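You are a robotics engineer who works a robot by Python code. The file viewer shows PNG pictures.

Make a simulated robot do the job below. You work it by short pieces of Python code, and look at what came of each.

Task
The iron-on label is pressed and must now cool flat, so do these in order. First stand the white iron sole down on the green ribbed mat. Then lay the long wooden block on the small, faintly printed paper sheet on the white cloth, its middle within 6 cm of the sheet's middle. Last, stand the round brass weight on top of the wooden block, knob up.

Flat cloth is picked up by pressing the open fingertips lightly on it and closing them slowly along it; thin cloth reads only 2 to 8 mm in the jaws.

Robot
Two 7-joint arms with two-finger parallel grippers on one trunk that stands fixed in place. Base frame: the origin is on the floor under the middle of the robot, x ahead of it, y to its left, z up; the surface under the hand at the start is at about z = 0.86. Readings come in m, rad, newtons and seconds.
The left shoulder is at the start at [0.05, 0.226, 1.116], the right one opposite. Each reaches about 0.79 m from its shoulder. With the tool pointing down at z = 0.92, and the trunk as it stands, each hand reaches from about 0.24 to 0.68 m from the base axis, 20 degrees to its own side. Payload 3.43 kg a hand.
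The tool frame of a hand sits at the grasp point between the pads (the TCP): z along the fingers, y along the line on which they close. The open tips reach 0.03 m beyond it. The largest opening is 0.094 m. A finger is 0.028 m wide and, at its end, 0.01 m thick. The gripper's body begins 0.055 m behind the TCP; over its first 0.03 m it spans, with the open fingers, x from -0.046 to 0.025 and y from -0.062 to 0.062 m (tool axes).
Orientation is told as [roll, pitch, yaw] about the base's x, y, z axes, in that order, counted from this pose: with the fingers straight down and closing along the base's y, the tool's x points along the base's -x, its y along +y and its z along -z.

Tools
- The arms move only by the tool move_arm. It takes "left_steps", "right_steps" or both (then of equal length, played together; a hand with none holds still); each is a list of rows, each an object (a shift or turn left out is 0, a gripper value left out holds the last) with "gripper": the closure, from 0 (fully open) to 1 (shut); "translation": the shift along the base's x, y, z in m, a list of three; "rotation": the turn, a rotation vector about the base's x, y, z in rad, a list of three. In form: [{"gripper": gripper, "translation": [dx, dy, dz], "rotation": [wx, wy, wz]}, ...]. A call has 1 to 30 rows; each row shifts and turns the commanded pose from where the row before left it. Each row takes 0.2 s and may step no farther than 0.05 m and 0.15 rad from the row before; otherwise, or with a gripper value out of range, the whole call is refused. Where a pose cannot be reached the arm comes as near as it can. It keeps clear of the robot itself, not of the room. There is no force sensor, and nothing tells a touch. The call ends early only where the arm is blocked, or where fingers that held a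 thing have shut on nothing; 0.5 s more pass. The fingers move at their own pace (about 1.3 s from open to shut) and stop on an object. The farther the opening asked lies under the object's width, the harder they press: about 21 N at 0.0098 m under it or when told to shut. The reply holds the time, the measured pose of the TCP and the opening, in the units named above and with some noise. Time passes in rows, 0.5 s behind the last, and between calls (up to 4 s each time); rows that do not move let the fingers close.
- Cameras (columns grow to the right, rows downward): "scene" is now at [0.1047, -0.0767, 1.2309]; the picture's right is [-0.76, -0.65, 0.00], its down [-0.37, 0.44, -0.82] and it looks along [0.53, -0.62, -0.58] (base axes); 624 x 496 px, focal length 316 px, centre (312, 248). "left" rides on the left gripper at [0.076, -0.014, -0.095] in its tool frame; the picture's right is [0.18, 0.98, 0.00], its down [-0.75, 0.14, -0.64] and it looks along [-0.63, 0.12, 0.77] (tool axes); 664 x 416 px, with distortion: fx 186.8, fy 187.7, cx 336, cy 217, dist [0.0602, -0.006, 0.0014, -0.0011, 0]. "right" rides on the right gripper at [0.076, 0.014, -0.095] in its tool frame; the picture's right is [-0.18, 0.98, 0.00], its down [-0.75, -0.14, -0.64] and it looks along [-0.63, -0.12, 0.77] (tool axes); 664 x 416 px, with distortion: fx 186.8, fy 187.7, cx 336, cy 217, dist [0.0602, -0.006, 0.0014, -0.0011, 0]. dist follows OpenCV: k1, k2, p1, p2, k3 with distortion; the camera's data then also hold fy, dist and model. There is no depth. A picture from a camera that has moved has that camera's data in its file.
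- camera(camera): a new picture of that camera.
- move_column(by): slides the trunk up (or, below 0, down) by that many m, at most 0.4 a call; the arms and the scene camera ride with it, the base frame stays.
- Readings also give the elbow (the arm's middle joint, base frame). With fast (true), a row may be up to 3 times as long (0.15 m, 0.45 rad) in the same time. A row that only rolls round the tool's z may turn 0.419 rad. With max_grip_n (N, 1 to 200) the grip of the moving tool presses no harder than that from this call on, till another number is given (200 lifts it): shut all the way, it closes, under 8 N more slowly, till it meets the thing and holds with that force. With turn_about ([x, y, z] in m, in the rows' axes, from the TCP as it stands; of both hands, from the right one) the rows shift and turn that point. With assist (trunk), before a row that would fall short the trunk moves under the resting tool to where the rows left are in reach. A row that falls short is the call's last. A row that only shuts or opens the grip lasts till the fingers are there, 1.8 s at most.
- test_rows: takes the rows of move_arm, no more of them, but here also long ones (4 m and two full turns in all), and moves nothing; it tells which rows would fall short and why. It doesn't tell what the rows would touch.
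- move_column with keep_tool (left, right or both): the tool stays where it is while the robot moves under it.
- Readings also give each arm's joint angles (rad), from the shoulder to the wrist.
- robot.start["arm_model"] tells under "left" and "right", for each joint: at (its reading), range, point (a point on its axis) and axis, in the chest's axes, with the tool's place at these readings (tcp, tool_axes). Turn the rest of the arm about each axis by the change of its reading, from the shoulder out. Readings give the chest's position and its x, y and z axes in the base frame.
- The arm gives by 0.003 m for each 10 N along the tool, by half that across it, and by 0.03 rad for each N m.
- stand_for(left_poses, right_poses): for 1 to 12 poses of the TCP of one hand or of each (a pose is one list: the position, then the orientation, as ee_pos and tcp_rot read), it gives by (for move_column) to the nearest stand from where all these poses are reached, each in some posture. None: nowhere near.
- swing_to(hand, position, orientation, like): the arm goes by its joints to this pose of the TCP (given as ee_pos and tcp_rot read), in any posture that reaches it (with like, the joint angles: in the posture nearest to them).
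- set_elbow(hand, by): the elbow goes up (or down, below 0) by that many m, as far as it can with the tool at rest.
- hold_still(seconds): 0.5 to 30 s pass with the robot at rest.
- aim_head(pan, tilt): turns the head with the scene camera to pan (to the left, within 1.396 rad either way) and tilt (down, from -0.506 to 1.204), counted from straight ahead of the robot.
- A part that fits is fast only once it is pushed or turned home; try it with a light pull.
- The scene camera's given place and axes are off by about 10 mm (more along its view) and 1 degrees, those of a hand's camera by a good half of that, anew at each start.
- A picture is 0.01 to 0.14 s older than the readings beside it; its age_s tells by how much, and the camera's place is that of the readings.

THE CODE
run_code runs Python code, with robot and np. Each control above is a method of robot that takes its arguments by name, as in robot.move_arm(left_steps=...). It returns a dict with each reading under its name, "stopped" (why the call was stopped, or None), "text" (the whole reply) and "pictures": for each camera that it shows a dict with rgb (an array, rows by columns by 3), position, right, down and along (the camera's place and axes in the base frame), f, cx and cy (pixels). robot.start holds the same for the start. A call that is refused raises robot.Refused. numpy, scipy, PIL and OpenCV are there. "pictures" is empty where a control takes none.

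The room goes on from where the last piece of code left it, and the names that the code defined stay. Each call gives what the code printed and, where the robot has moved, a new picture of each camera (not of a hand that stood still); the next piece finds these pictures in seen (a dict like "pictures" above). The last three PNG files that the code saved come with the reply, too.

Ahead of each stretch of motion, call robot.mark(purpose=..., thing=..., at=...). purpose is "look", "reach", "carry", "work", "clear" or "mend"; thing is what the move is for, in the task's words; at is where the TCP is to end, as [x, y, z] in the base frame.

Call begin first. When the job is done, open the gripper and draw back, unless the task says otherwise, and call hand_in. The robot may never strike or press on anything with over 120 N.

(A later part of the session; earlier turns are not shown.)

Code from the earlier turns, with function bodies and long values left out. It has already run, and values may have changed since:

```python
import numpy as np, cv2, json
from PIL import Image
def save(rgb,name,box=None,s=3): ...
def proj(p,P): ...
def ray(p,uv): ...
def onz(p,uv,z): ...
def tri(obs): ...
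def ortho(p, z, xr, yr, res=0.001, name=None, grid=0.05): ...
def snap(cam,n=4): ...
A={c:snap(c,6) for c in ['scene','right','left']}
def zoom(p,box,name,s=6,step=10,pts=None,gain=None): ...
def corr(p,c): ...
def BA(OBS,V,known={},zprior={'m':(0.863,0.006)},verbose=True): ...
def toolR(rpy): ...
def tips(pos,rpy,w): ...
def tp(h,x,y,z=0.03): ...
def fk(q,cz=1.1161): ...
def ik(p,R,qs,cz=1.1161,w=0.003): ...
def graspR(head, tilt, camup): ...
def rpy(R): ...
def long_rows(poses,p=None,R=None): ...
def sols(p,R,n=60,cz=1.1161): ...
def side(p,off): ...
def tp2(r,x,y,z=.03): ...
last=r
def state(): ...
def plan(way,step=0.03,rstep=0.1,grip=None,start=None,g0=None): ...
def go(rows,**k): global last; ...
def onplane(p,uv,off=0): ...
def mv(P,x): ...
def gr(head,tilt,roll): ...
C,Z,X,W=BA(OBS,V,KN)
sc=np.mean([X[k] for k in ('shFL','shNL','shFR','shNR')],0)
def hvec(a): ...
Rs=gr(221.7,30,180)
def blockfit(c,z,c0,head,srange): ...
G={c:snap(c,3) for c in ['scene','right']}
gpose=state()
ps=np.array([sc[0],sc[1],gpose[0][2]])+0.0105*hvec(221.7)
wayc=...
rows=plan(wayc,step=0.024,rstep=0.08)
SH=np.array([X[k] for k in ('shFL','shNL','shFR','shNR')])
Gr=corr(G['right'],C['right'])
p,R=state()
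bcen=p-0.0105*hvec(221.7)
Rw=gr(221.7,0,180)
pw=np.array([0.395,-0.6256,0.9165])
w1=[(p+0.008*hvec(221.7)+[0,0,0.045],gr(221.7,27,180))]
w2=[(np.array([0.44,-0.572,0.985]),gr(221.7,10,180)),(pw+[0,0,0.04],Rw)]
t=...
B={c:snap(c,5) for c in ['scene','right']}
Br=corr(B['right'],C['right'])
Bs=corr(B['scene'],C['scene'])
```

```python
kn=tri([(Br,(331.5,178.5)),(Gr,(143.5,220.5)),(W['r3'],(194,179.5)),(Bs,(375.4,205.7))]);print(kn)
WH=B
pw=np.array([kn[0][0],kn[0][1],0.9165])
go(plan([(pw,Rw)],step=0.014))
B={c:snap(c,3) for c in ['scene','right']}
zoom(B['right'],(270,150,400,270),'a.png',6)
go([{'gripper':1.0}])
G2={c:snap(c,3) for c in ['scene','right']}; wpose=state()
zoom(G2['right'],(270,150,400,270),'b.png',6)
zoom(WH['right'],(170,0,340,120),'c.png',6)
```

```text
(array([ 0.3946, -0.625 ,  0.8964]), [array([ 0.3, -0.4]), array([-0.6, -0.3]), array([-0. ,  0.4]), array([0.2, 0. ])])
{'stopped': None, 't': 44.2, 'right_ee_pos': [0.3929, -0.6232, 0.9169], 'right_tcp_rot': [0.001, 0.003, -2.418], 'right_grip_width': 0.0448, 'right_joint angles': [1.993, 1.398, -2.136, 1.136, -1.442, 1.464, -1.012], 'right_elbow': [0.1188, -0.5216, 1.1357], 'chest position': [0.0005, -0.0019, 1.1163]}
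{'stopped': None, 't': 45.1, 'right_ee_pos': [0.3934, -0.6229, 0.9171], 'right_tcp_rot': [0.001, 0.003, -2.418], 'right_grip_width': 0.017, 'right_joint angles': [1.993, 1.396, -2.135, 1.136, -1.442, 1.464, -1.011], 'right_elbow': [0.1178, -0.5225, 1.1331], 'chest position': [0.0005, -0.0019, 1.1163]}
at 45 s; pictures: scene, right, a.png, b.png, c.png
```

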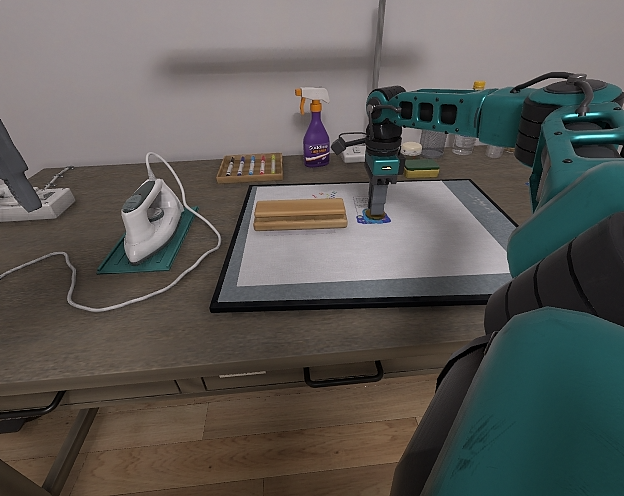

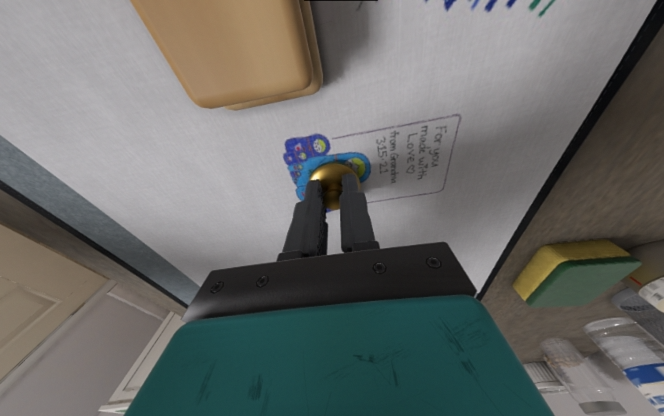

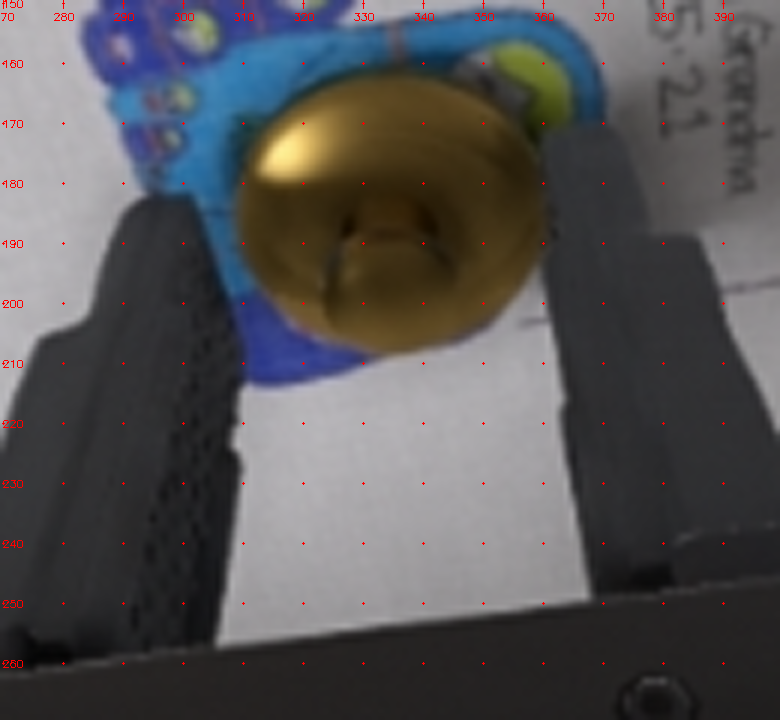

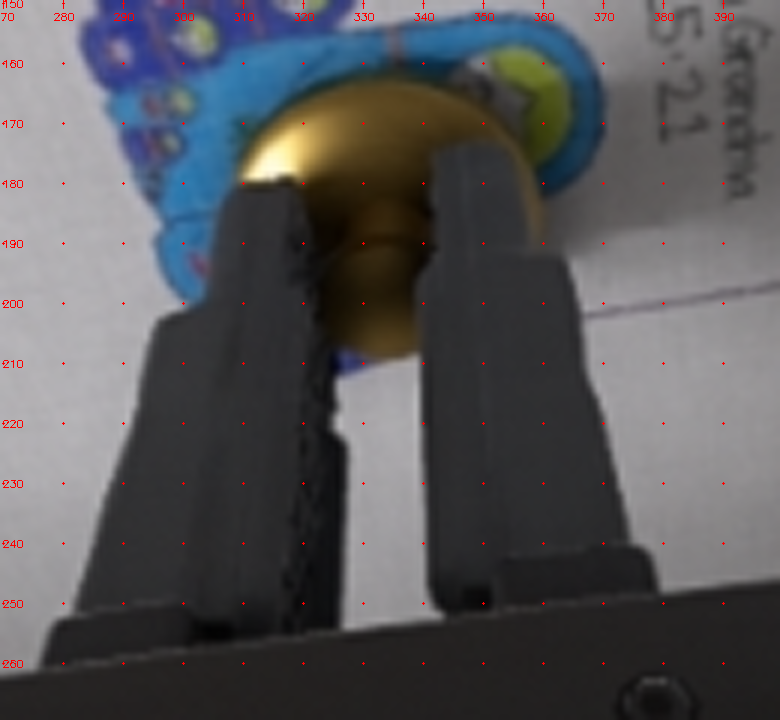

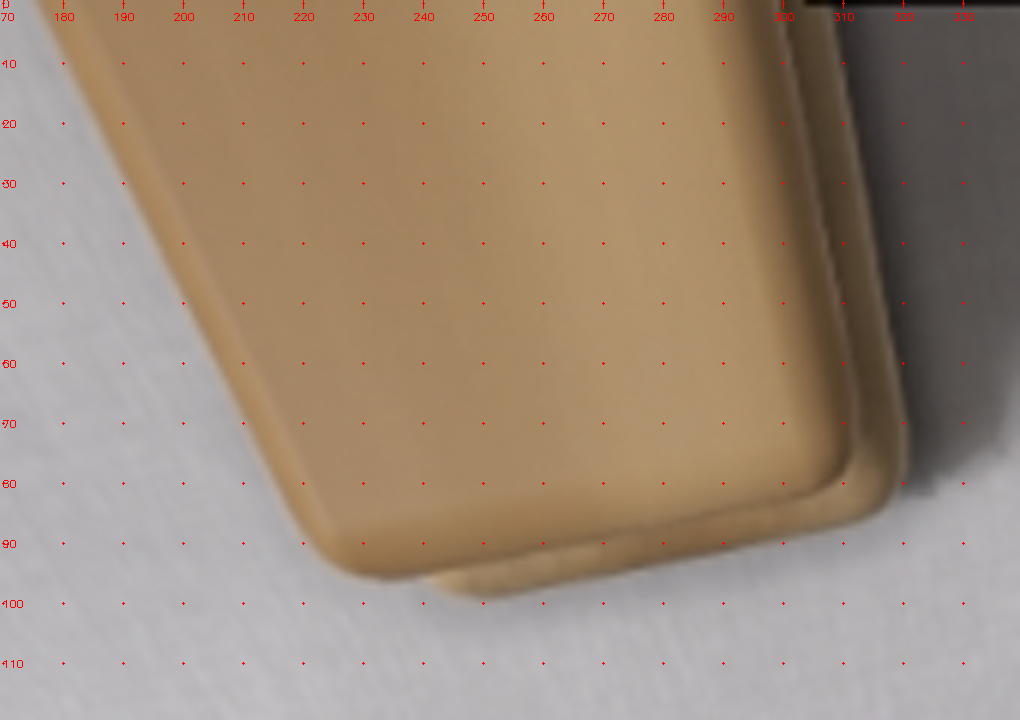

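```python
nb=hvec(131.7)
def zoff(c,uv,off):
    d=ray(c,uv); t=((bcen+off*nb-c['position'])@nb)/(d@nb); return (c['position']+t*d)[2]
print('far top',zoff(Bs,(300,198.8),-0.027),'near top',zoff(Bs,(300,210.6),0.025),'bottom',zoff(Bs,(300,228.8),0.031))
p,R=state()
pt=np.array([bcen[0],bcen[1],wpose[0][2]+0.045])
robot.mark(purpose='carry',thing='round brass weight',at=[float(v) for v in pt])
go(plan([(p+[0,0,0.018],R)],step=0.01))
B={c:snap(c,2) for c in ['right']}
def brass(im):
    a=im[150:185,305:365].astype(float); m=(a[...,0]>a[...,2]*1.7)&(a[...,0]>a[...,1]*1.08); return m.sum(),np.argwhere(m).mean(0)
b0,b1=brass(G2['right']['rgb']),brass(B['right']['rgb']);print(b0,b1)
zoom(B['right'],(270,150,400,270),'a.png',5)
assert abs(b0[1][0]-b1[1][0])<1.5 and b1[0]>0.8*b0[0]
go(plan([(p+[0.006,0.007,0.056],R),(p+[0.04,0.046,0.074],R),(pt+[-0.012,-0.014,0.026],R),(pt+[0,0,0.012],R)],step=0.022))
B={c:snap(c,4) for c in ['scene','right']}
zoom(B['scene'],(240,150,410,250),'b.png',8,gain=(20,200))
zoom(B['right'],(250,100,420,270),'c.png',5)
```

```text
far top 0.9176067028040852 near top 0.9175385320061771 bottom 0.8769525688269204
{'stopped': None, 't': 46.2, 'right_ee_pos': [0.3929, -0.6244, 0.9353], 'right_tcp_rot': [0.001, 0.003, -2.418], 'right_grip_width': 0.017, 'right_joint angles': [2.03, 1.4, -2.107, 1.134, -1.464, 1.524, -1.012], 'right_elbow': [0.1147, -0.5239, 1.1381], 'chest position': [0.0005, -0.002, 1.1163]}
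(np.int64(584), array([23.387 , 27.3733])) (np.int64(585), array([22.9761, 26.6615]))
{'stopped': None, 't': 49.1, 'right_ee_pos': [0.5062, -0.4933, 0.972], 'right_tcp_rot': [0.001, 0.003, -2.418], 'right_grip_width': 0.017, 'right_joint angles': [1.944, 1.038, -2.037, 1.1, -1.34, 1.529, -0.71], 'right_elbow': [0.2104, -0.4795, 1.1712], 'chest position': [0.0009, 0.0, 1.116]}
at 49 s; pictures: scene, right, a.png, b.png, c.png
```

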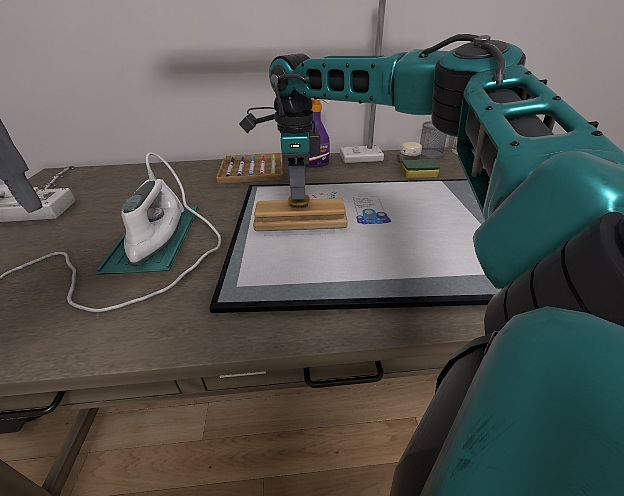

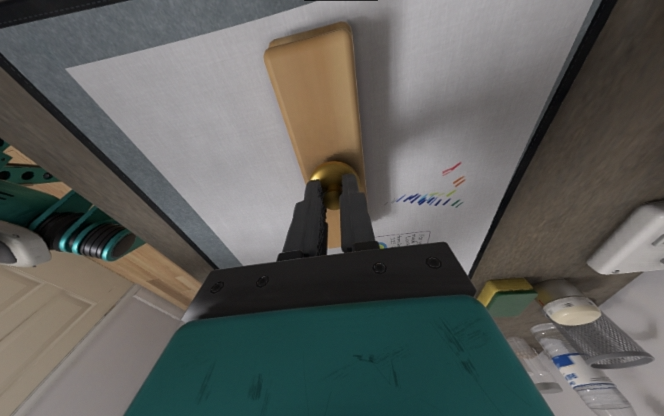

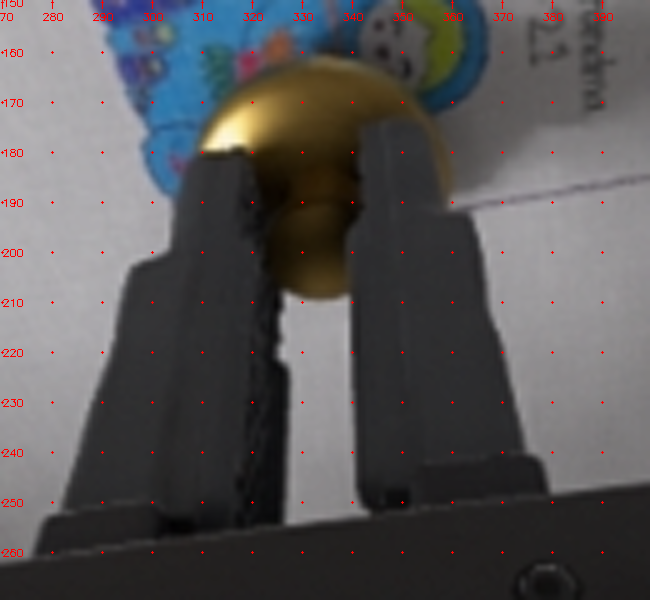

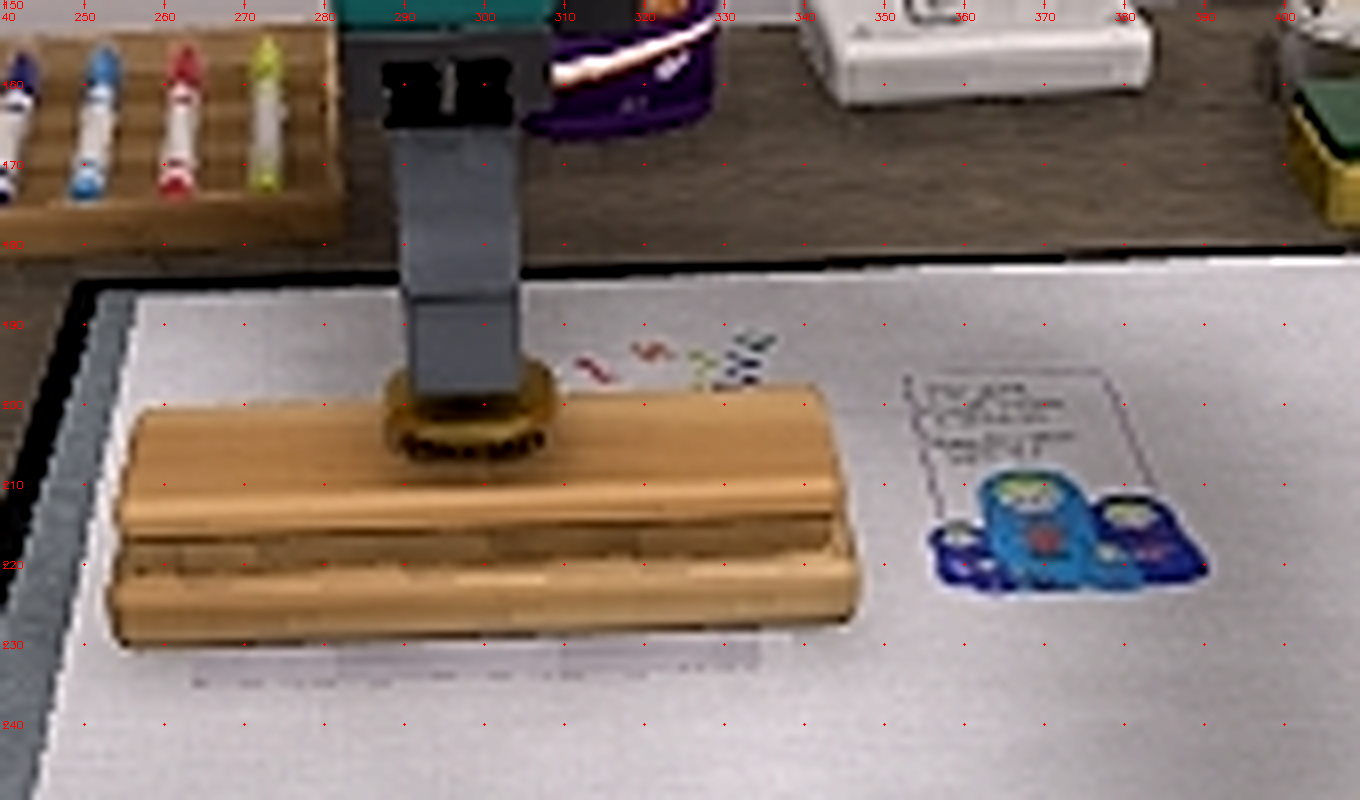

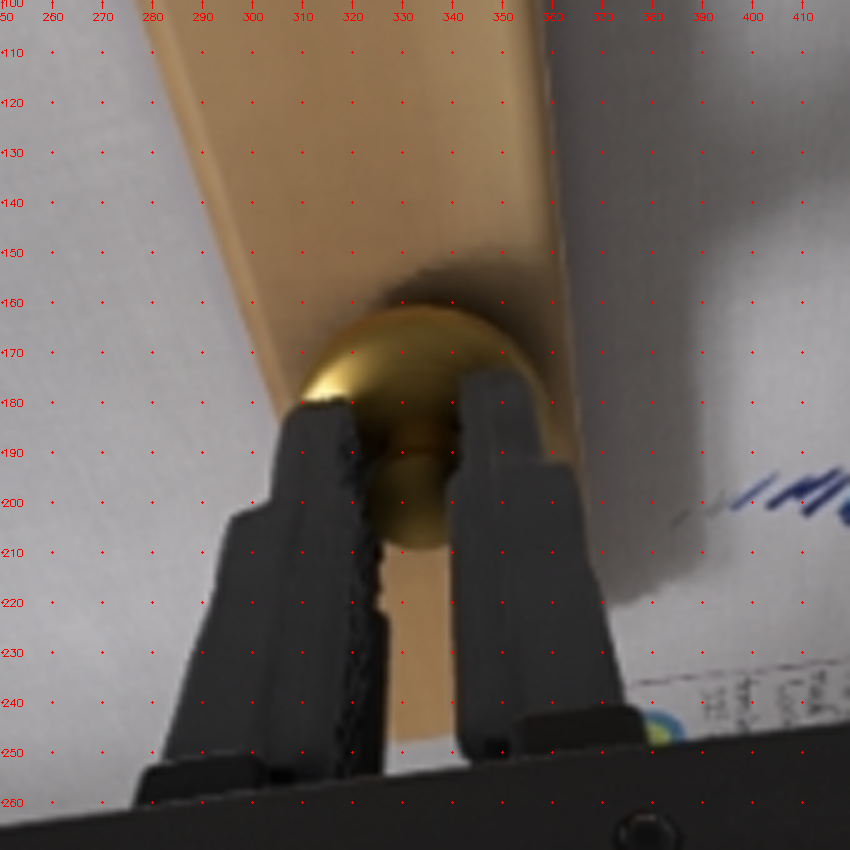

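```python
p,R=state()
go(plan([(p+[0,0,-0.0115],R)],step=0.005))
B={c:snap(c,4) for c in ['scene','right']}
zoom(B['scene'],(260,170,340,235),'b.png',12,gain=(20,200))
zoom(B['right'],(270,130,400,250),'c.png',6)
```

```text
{'stopped': None, 't': 50.5, 'right_ee_pos': [0.5069, -0.4953, 0.9634], 'right_tcp_rot': [0.001, 0.003, -2.418], 'right_grip_width': 0.017, 'right_joint angles': [1.922, 1.038, -2.037, 1.096, -1.34, 1.506, -0.714], 'right_elbow': [0.2138, -0.4771, 1.1627], 'chest position': [0.0009, 0.0002, 1.1161]}
at 50 s; pictures: scene, right, b.png, c.png
```

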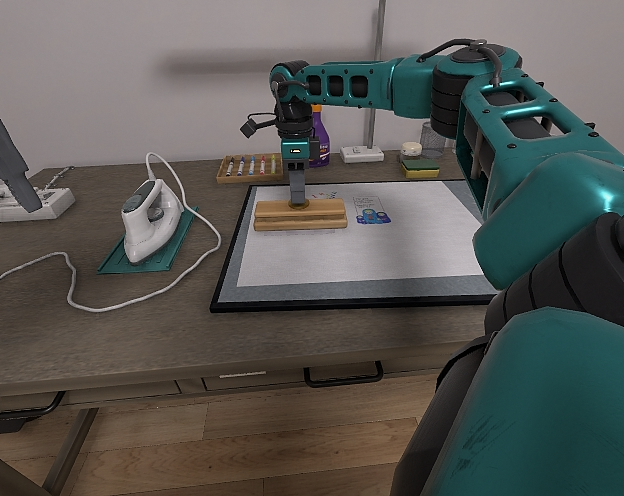

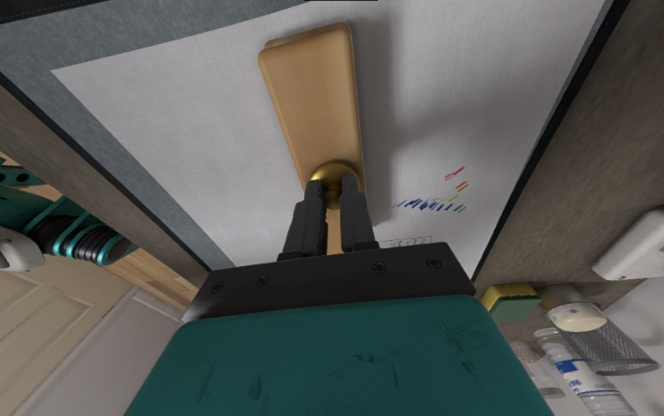

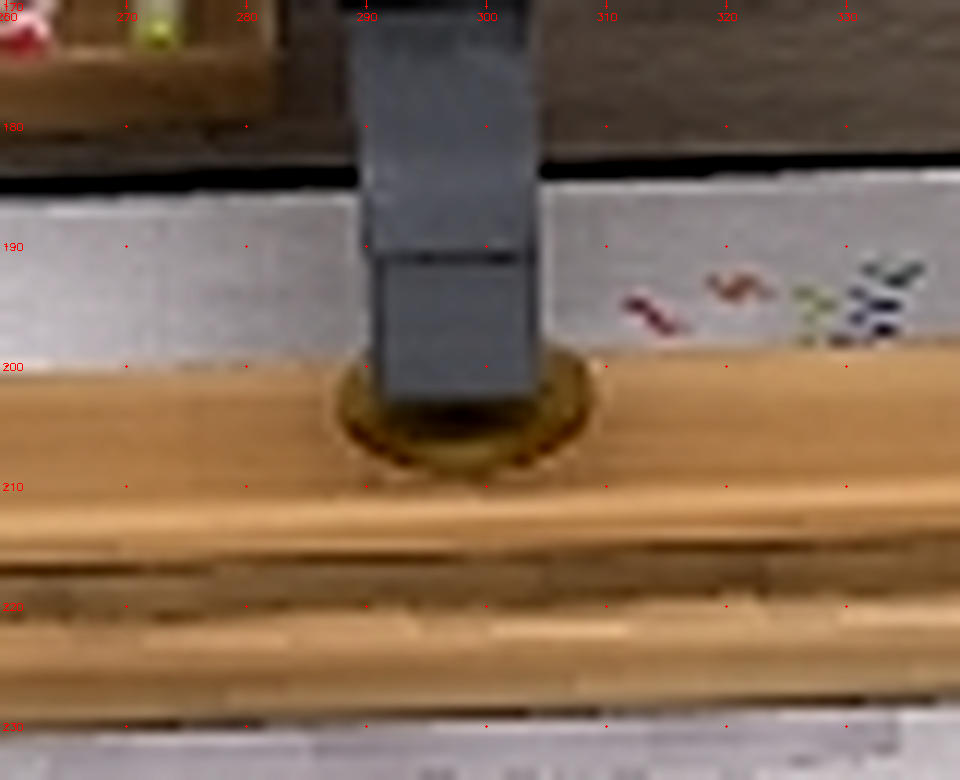

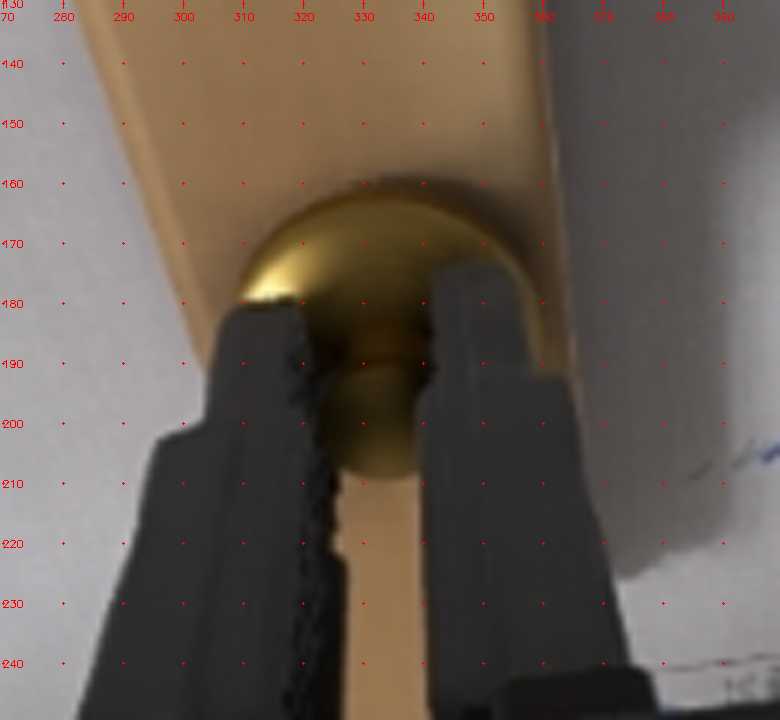

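```python
go([{'translation':[0,0,-0.0015]}])
p,R=state()
end=p+np.array([-0.07,0.03,0.14])
robot.mark(purpose='clear',thing='round brass weight',at=[float(v) for v in end])
rows=[{'gripper':0.5}]+plan([(p+[0,0,0.045],R),(end,R)],step=0.028,grip=0.0)
print(robot.test_rows(right_steps=rows)['text'])
go(rows)
E={c:snap(c,5) for c in ['scene','right','left']}
zoom(E['scene'],(80,140,400,320),'a.png',4.4,step=20)
df=np.dstack([A['scene']['rgb'][...,1],E['scene']['rgb'][...,1],E['scene']['rgb'][...,1]])
save(df,'b.png',(0,60,624,340),2.3)
Es=corr(E['scene'],C['scene'])
bm=np.mean([onz(Es,uv,0.916) for uv in ((256.3,200.4),(342,197.3),(345,210),(253.8,213.3))],0)
print('block middle',bm,'sheet middle',sc,np.linalg.norm((bm-sc)[:2]))
```

```text
{'stopped': None, 't': 50.8, 'right_ee_pos': [0.5069, -0.4952, 0.963], 'right_tcp_rot': [0.001, 0.003, -2.418], 'right_grip_width': 0.017, 'right_joint angles': [1.922, 1.038, -2.037, 1.096, -1.34, 1.506, -0.714], 'right_elbow': [0.2138, -0.4771, 1.1627], 'chest position': [0.0008, 0.0002, 1.1161]}
every row is in reach
{'stopped': None, 't': 53.4, 'right_ee_pos': [0.4369, -0.4645, 1.1004], 'right_tcp_rot': [0.001, 0.003, -2.42], 'right_grip_width': 0.0937, 'right_joint angles': [2.283, 1.168, -1.977, 1.381, -1.356, 1.868, -0.534], 'right_elbow': [0.1573, -0.4976, 1.2008], 'chest position': [-0.0007, -0.0004, 1.1174]}
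block middle [ 0.5082 -0.4982  0.916 ] sheet middle [ 0.5063 -0.4937  0.873 ] 0.004839506660998662
at 53 s; pictures: scene, right, a.png, b.png
```

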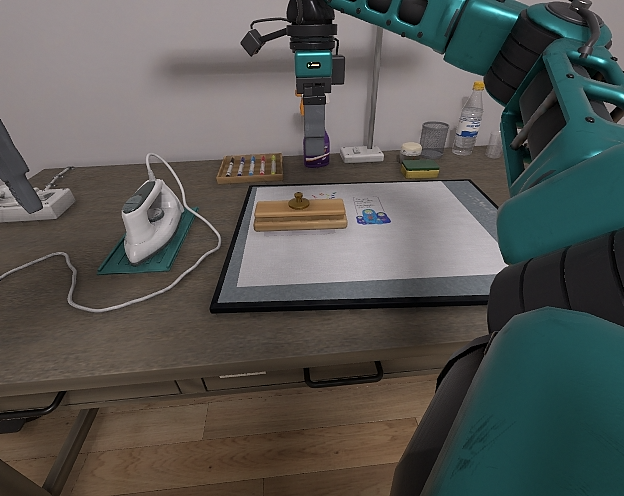

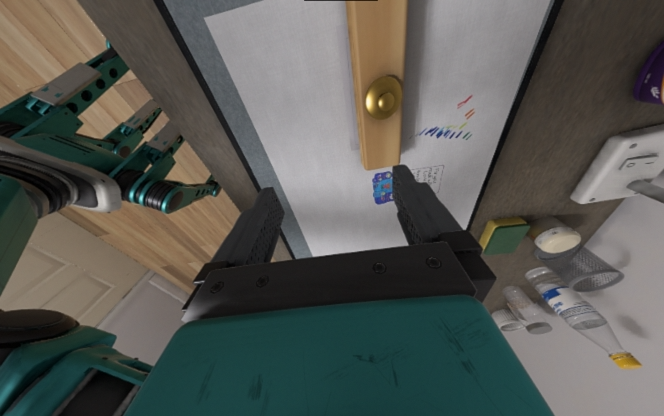

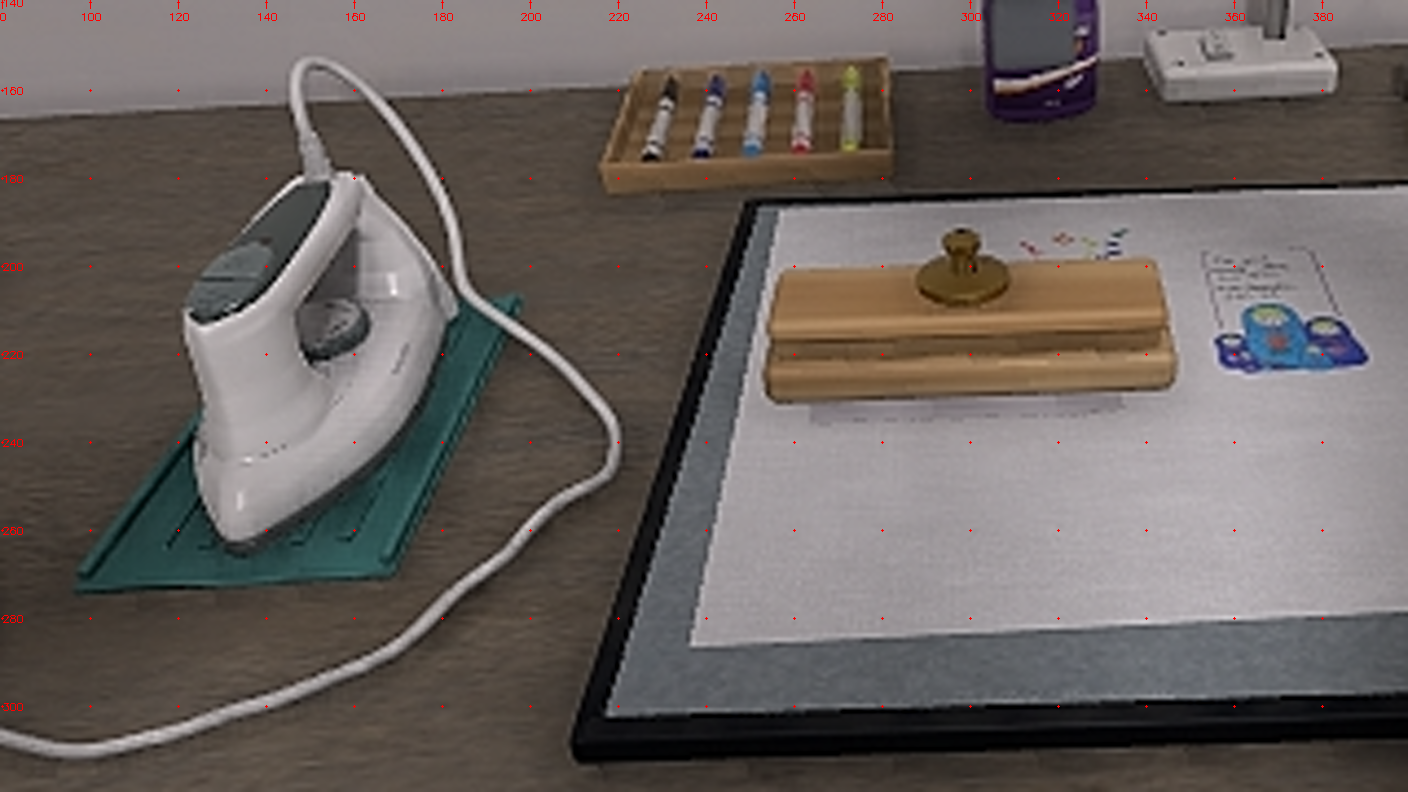

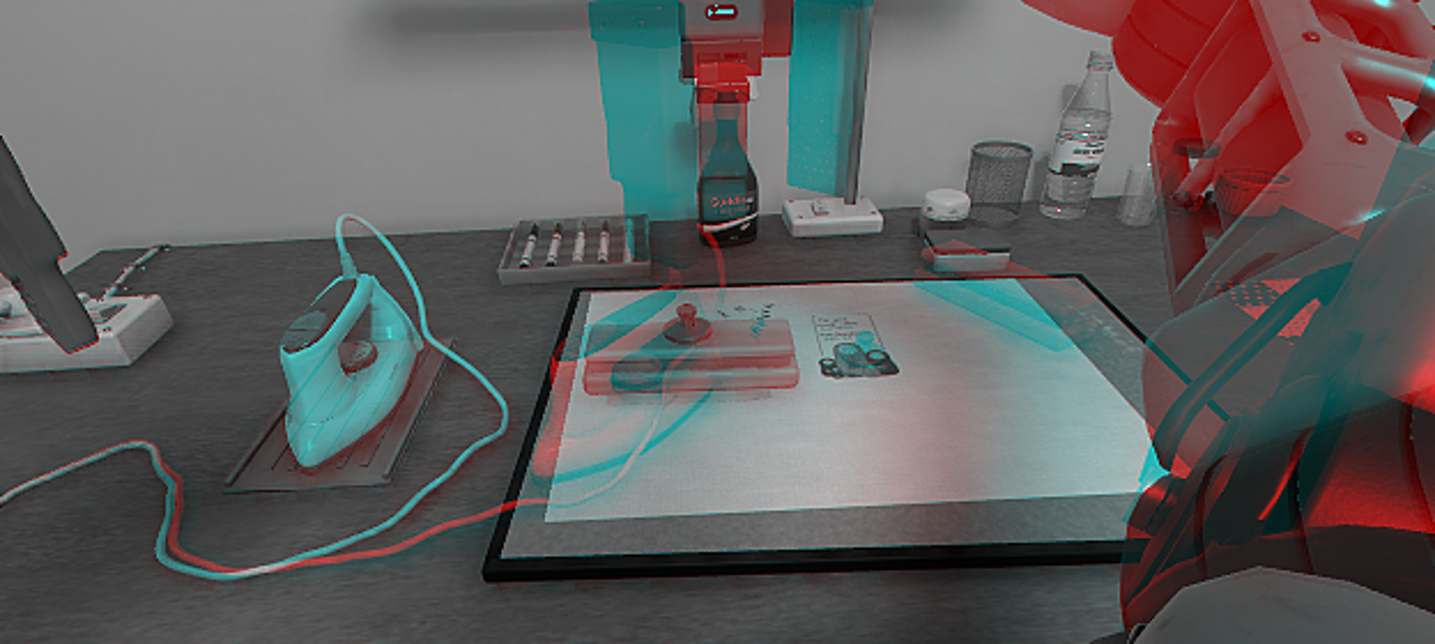

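Request:
hand_in()

```text
Handed in.
```

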